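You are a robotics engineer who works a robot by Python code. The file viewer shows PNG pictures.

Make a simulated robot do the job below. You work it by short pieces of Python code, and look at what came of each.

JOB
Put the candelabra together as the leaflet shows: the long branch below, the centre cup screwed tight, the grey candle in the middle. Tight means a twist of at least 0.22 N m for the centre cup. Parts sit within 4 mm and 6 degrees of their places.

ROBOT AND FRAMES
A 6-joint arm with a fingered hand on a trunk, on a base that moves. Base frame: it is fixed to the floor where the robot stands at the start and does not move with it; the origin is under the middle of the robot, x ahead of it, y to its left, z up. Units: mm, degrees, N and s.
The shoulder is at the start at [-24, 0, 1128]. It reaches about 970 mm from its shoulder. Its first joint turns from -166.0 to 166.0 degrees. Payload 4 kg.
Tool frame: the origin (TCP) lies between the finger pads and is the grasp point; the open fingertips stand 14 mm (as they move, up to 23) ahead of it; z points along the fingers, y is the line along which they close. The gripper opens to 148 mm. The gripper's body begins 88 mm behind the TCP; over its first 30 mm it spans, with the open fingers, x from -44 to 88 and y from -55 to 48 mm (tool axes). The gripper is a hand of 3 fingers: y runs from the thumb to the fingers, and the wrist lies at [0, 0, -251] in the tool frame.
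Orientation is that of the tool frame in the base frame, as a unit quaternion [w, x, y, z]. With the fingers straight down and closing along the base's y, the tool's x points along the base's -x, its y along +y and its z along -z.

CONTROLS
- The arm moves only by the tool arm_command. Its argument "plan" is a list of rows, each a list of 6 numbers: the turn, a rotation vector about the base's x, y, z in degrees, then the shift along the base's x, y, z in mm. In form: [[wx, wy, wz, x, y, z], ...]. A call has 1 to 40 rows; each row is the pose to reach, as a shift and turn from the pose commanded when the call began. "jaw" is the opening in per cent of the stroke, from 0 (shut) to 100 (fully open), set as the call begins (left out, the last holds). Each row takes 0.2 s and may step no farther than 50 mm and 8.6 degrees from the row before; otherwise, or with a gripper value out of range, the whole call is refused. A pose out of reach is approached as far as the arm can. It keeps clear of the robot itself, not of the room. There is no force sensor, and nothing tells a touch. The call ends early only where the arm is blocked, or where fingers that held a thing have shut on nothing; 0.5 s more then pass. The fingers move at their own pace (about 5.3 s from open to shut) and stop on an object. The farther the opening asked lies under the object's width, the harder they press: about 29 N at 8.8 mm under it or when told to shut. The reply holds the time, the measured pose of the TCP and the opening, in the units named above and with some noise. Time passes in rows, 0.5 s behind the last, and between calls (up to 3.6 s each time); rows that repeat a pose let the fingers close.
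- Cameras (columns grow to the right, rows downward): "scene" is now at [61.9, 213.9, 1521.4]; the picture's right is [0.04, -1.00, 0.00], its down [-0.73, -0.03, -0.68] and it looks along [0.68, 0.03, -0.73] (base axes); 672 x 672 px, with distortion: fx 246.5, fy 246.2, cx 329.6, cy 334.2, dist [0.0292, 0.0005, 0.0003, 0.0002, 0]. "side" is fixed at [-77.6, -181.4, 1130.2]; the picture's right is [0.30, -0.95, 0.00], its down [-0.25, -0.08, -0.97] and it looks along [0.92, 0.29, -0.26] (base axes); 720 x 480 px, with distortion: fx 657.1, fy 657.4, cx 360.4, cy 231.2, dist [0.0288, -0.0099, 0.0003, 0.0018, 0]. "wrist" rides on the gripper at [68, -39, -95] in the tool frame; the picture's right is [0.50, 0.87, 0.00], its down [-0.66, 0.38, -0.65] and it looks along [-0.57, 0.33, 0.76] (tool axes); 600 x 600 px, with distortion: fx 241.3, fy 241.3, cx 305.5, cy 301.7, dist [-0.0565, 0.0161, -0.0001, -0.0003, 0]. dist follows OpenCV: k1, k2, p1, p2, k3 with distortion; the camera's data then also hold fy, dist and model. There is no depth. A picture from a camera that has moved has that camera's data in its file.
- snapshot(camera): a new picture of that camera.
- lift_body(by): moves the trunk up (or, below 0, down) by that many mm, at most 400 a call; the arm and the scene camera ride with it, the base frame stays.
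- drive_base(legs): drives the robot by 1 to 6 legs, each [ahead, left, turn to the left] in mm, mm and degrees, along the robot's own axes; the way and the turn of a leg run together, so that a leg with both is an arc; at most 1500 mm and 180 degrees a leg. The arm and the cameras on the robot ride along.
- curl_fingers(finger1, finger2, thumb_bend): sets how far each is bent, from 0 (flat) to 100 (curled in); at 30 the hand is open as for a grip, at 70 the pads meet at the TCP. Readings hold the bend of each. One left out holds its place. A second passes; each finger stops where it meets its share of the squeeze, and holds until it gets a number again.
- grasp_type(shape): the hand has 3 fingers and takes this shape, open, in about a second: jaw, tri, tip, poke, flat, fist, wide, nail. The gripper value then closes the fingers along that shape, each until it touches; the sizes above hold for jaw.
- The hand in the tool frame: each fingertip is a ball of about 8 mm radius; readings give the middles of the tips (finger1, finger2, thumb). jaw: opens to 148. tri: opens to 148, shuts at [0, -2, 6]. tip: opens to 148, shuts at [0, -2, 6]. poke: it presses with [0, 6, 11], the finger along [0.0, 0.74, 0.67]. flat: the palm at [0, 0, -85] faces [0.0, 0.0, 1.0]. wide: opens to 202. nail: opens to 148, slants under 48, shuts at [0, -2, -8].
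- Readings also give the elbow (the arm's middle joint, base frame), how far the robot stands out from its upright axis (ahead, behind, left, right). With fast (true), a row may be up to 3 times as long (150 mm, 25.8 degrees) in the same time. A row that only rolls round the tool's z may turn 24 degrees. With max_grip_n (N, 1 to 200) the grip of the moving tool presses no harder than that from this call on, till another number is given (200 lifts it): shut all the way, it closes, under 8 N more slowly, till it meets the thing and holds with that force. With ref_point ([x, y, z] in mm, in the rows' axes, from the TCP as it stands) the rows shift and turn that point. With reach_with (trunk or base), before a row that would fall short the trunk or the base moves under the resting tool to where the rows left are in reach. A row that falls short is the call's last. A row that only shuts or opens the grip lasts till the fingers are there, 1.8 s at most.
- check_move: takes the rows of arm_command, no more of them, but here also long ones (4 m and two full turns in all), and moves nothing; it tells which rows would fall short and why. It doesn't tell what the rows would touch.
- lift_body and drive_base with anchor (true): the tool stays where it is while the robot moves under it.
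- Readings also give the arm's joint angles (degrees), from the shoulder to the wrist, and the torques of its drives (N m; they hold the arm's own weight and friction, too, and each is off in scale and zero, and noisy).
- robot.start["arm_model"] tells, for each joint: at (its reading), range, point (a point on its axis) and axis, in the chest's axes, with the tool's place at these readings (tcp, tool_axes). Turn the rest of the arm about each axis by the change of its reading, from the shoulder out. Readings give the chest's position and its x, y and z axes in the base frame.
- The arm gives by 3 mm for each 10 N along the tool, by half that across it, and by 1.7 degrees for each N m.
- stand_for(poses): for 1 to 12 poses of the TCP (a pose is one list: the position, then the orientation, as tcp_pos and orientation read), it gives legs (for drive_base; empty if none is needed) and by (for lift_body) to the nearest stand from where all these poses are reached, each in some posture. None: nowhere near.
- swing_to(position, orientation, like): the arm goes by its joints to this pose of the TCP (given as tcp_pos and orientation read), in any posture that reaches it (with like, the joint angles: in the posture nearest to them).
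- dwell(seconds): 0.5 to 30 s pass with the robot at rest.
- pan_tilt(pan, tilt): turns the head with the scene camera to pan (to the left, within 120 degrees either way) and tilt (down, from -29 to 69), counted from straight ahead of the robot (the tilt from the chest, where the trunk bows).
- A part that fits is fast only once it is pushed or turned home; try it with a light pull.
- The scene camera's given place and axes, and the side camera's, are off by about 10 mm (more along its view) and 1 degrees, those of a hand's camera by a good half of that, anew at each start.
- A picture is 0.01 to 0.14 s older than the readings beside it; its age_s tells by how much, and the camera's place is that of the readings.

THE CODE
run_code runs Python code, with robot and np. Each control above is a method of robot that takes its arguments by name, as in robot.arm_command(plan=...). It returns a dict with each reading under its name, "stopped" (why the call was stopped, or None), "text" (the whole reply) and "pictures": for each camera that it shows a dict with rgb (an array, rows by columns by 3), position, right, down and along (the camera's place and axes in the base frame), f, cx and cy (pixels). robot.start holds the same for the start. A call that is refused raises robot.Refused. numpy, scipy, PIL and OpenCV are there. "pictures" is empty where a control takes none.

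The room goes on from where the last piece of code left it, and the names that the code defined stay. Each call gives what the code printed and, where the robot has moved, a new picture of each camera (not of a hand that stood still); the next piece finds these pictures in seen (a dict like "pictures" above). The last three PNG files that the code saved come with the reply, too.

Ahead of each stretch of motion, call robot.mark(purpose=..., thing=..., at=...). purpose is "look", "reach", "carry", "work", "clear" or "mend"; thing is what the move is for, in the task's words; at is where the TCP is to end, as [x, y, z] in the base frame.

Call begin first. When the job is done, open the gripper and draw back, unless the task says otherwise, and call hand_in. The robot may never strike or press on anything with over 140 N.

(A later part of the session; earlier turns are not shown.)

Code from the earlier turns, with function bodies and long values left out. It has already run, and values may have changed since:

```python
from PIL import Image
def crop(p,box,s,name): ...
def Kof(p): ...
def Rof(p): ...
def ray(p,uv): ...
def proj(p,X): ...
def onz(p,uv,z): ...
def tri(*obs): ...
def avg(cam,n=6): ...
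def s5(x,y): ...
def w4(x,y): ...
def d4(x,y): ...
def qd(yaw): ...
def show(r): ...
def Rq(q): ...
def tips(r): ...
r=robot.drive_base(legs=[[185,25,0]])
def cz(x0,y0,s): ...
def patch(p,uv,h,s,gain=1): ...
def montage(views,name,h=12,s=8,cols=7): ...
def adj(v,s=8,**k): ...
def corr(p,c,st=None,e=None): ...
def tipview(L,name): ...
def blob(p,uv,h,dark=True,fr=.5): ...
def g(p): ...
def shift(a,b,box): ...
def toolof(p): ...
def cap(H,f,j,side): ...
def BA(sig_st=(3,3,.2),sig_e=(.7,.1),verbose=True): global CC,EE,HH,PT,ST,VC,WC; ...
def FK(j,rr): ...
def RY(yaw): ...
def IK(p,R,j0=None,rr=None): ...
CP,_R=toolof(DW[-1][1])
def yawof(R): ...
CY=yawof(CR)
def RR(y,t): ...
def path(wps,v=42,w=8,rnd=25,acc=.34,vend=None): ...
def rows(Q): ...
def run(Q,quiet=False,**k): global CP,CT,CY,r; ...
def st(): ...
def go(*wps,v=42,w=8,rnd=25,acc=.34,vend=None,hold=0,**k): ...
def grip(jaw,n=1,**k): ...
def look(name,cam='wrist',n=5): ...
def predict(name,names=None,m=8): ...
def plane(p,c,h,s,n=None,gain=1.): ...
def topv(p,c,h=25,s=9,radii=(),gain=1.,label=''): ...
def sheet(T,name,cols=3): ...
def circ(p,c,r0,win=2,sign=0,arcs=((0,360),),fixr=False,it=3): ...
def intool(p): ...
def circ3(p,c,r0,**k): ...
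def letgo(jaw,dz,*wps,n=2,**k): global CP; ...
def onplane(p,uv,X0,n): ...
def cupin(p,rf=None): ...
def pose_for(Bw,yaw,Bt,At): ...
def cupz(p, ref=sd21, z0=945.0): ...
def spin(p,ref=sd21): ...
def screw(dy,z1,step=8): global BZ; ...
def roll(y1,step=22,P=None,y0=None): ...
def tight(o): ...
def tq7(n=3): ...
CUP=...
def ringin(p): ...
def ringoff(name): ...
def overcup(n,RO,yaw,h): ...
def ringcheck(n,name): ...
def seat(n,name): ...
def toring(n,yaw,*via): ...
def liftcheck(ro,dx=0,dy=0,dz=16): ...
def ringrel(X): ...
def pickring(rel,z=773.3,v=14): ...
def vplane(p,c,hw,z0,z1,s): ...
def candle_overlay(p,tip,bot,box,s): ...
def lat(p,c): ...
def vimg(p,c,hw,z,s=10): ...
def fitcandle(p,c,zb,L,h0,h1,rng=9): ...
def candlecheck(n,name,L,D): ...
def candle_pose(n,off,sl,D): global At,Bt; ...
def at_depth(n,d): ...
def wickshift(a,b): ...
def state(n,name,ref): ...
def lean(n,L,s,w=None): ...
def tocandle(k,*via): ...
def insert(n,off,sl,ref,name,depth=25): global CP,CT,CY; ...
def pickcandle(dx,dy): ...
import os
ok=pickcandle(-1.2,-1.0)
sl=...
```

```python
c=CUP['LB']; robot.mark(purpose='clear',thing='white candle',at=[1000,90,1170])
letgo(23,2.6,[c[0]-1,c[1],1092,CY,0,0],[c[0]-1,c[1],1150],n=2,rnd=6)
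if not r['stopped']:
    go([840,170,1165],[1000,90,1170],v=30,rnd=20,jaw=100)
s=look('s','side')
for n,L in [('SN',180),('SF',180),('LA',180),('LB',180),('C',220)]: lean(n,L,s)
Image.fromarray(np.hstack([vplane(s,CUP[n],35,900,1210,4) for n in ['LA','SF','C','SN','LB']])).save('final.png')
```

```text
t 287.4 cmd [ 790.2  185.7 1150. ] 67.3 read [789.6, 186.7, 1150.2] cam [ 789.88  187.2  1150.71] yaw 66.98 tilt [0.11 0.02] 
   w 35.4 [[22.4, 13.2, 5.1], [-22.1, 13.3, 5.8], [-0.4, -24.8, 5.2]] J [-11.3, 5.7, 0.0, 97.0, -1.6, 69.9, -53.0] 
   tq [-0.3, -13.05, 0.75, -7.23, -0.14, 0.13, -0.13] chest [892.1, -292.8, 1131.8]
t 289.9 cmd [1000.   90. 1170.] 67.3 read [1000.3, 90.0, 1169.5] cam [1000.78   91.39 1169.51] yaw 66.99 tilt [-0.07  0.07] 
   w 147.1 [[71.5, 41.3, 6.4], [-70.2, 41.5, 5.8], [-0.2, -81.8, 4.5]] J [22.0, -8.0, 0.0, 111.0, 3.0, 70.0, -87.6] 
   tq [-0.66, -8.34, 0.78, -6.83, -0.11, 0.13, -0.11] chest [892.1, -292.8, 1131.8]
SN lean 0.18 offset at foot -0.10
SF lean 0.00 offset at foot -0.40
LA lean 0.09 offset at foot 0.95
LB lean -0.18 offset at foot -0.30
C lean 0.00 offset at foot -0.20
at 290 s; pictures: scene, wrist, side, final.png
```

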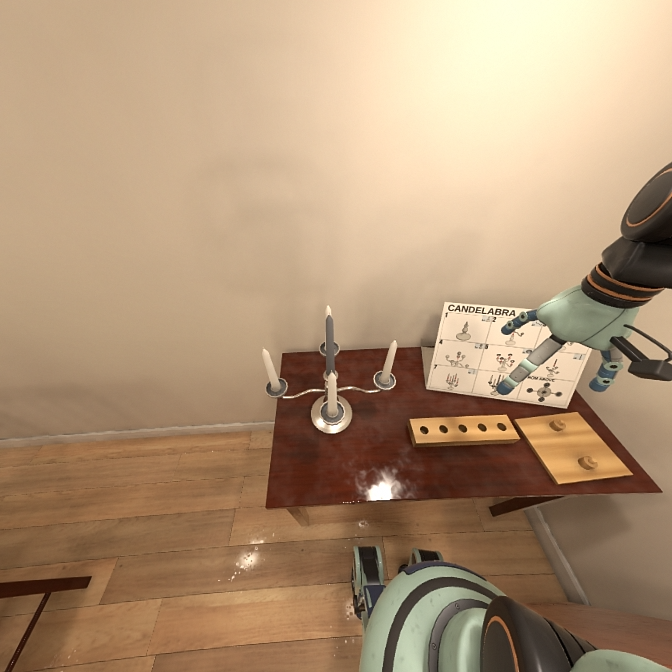

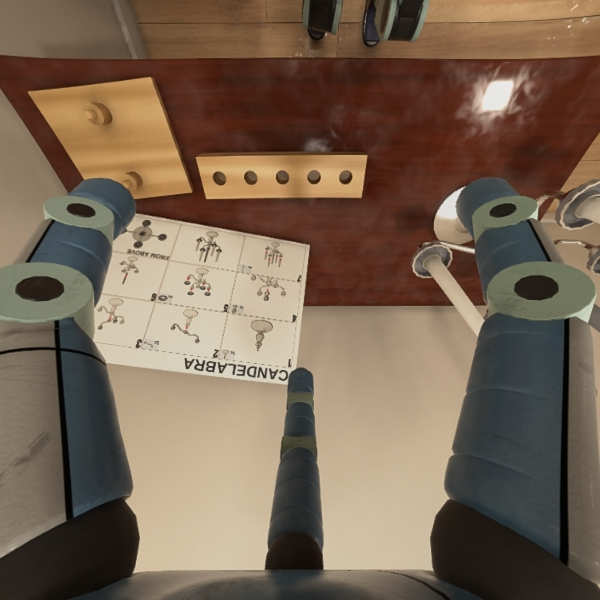

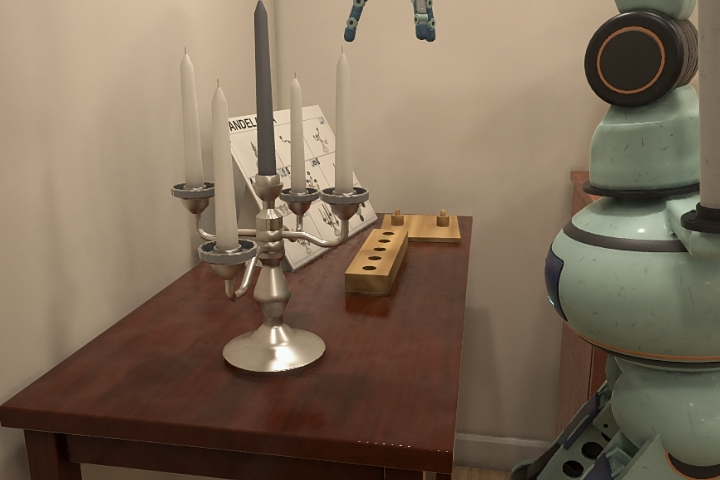

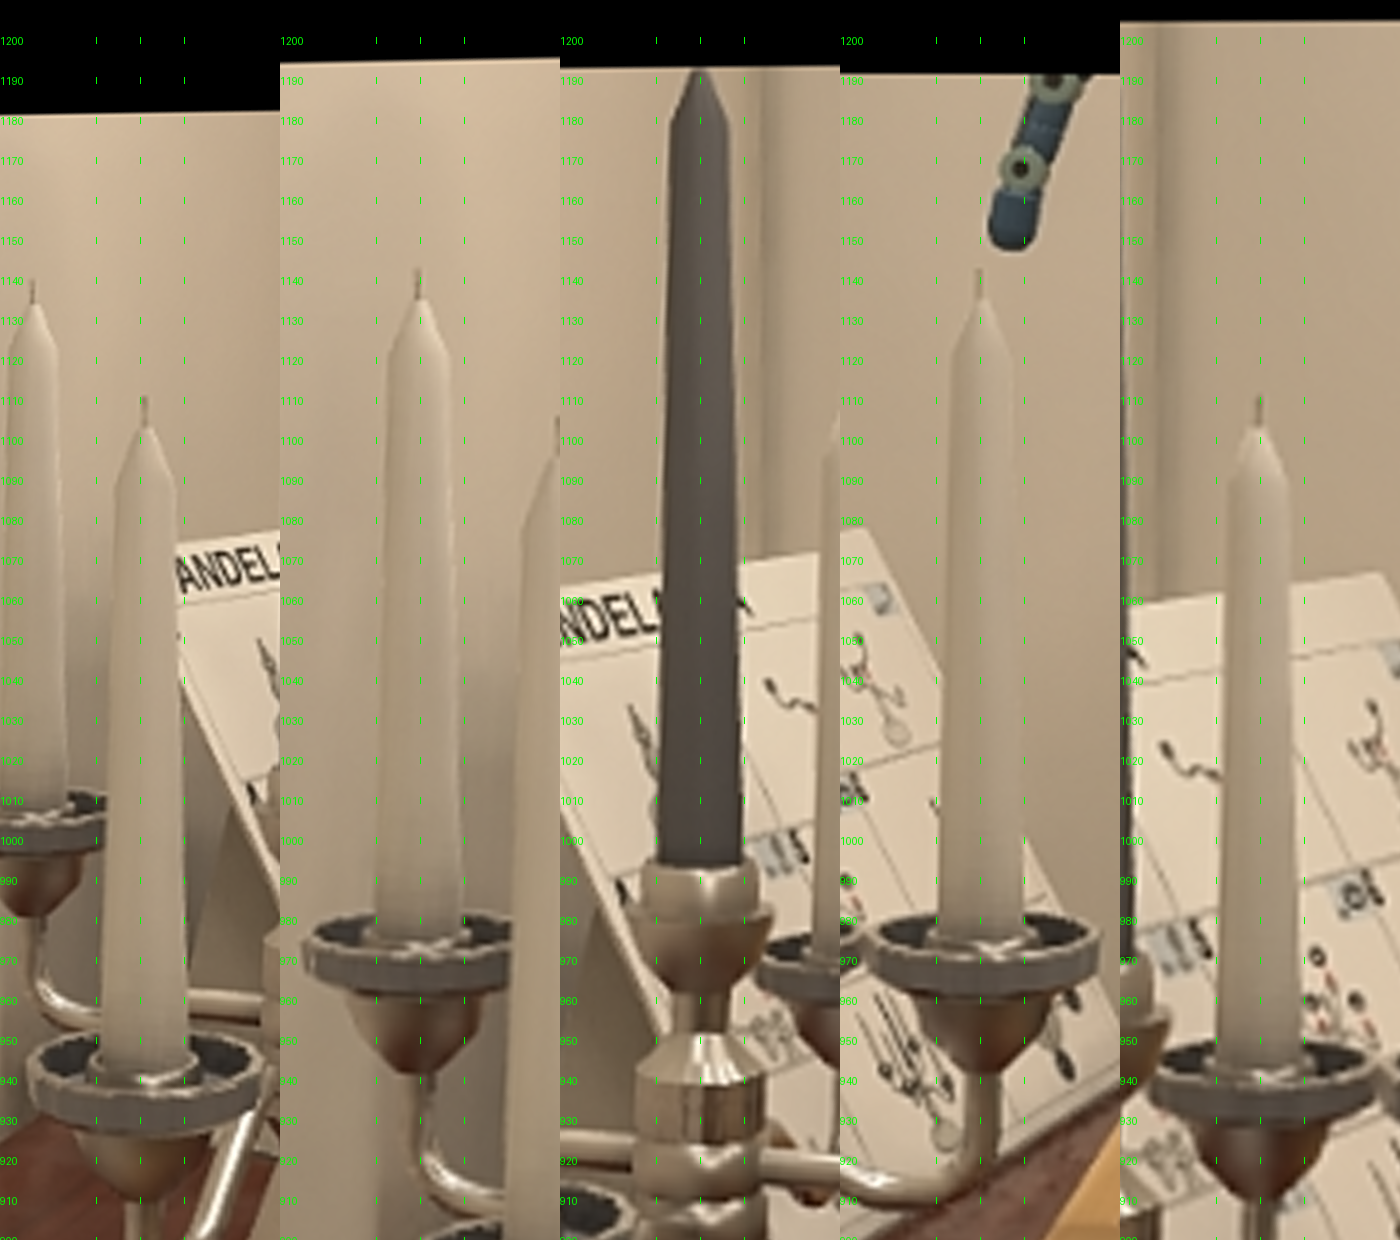

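Request:
hand_in()

```text
Handed in.
```

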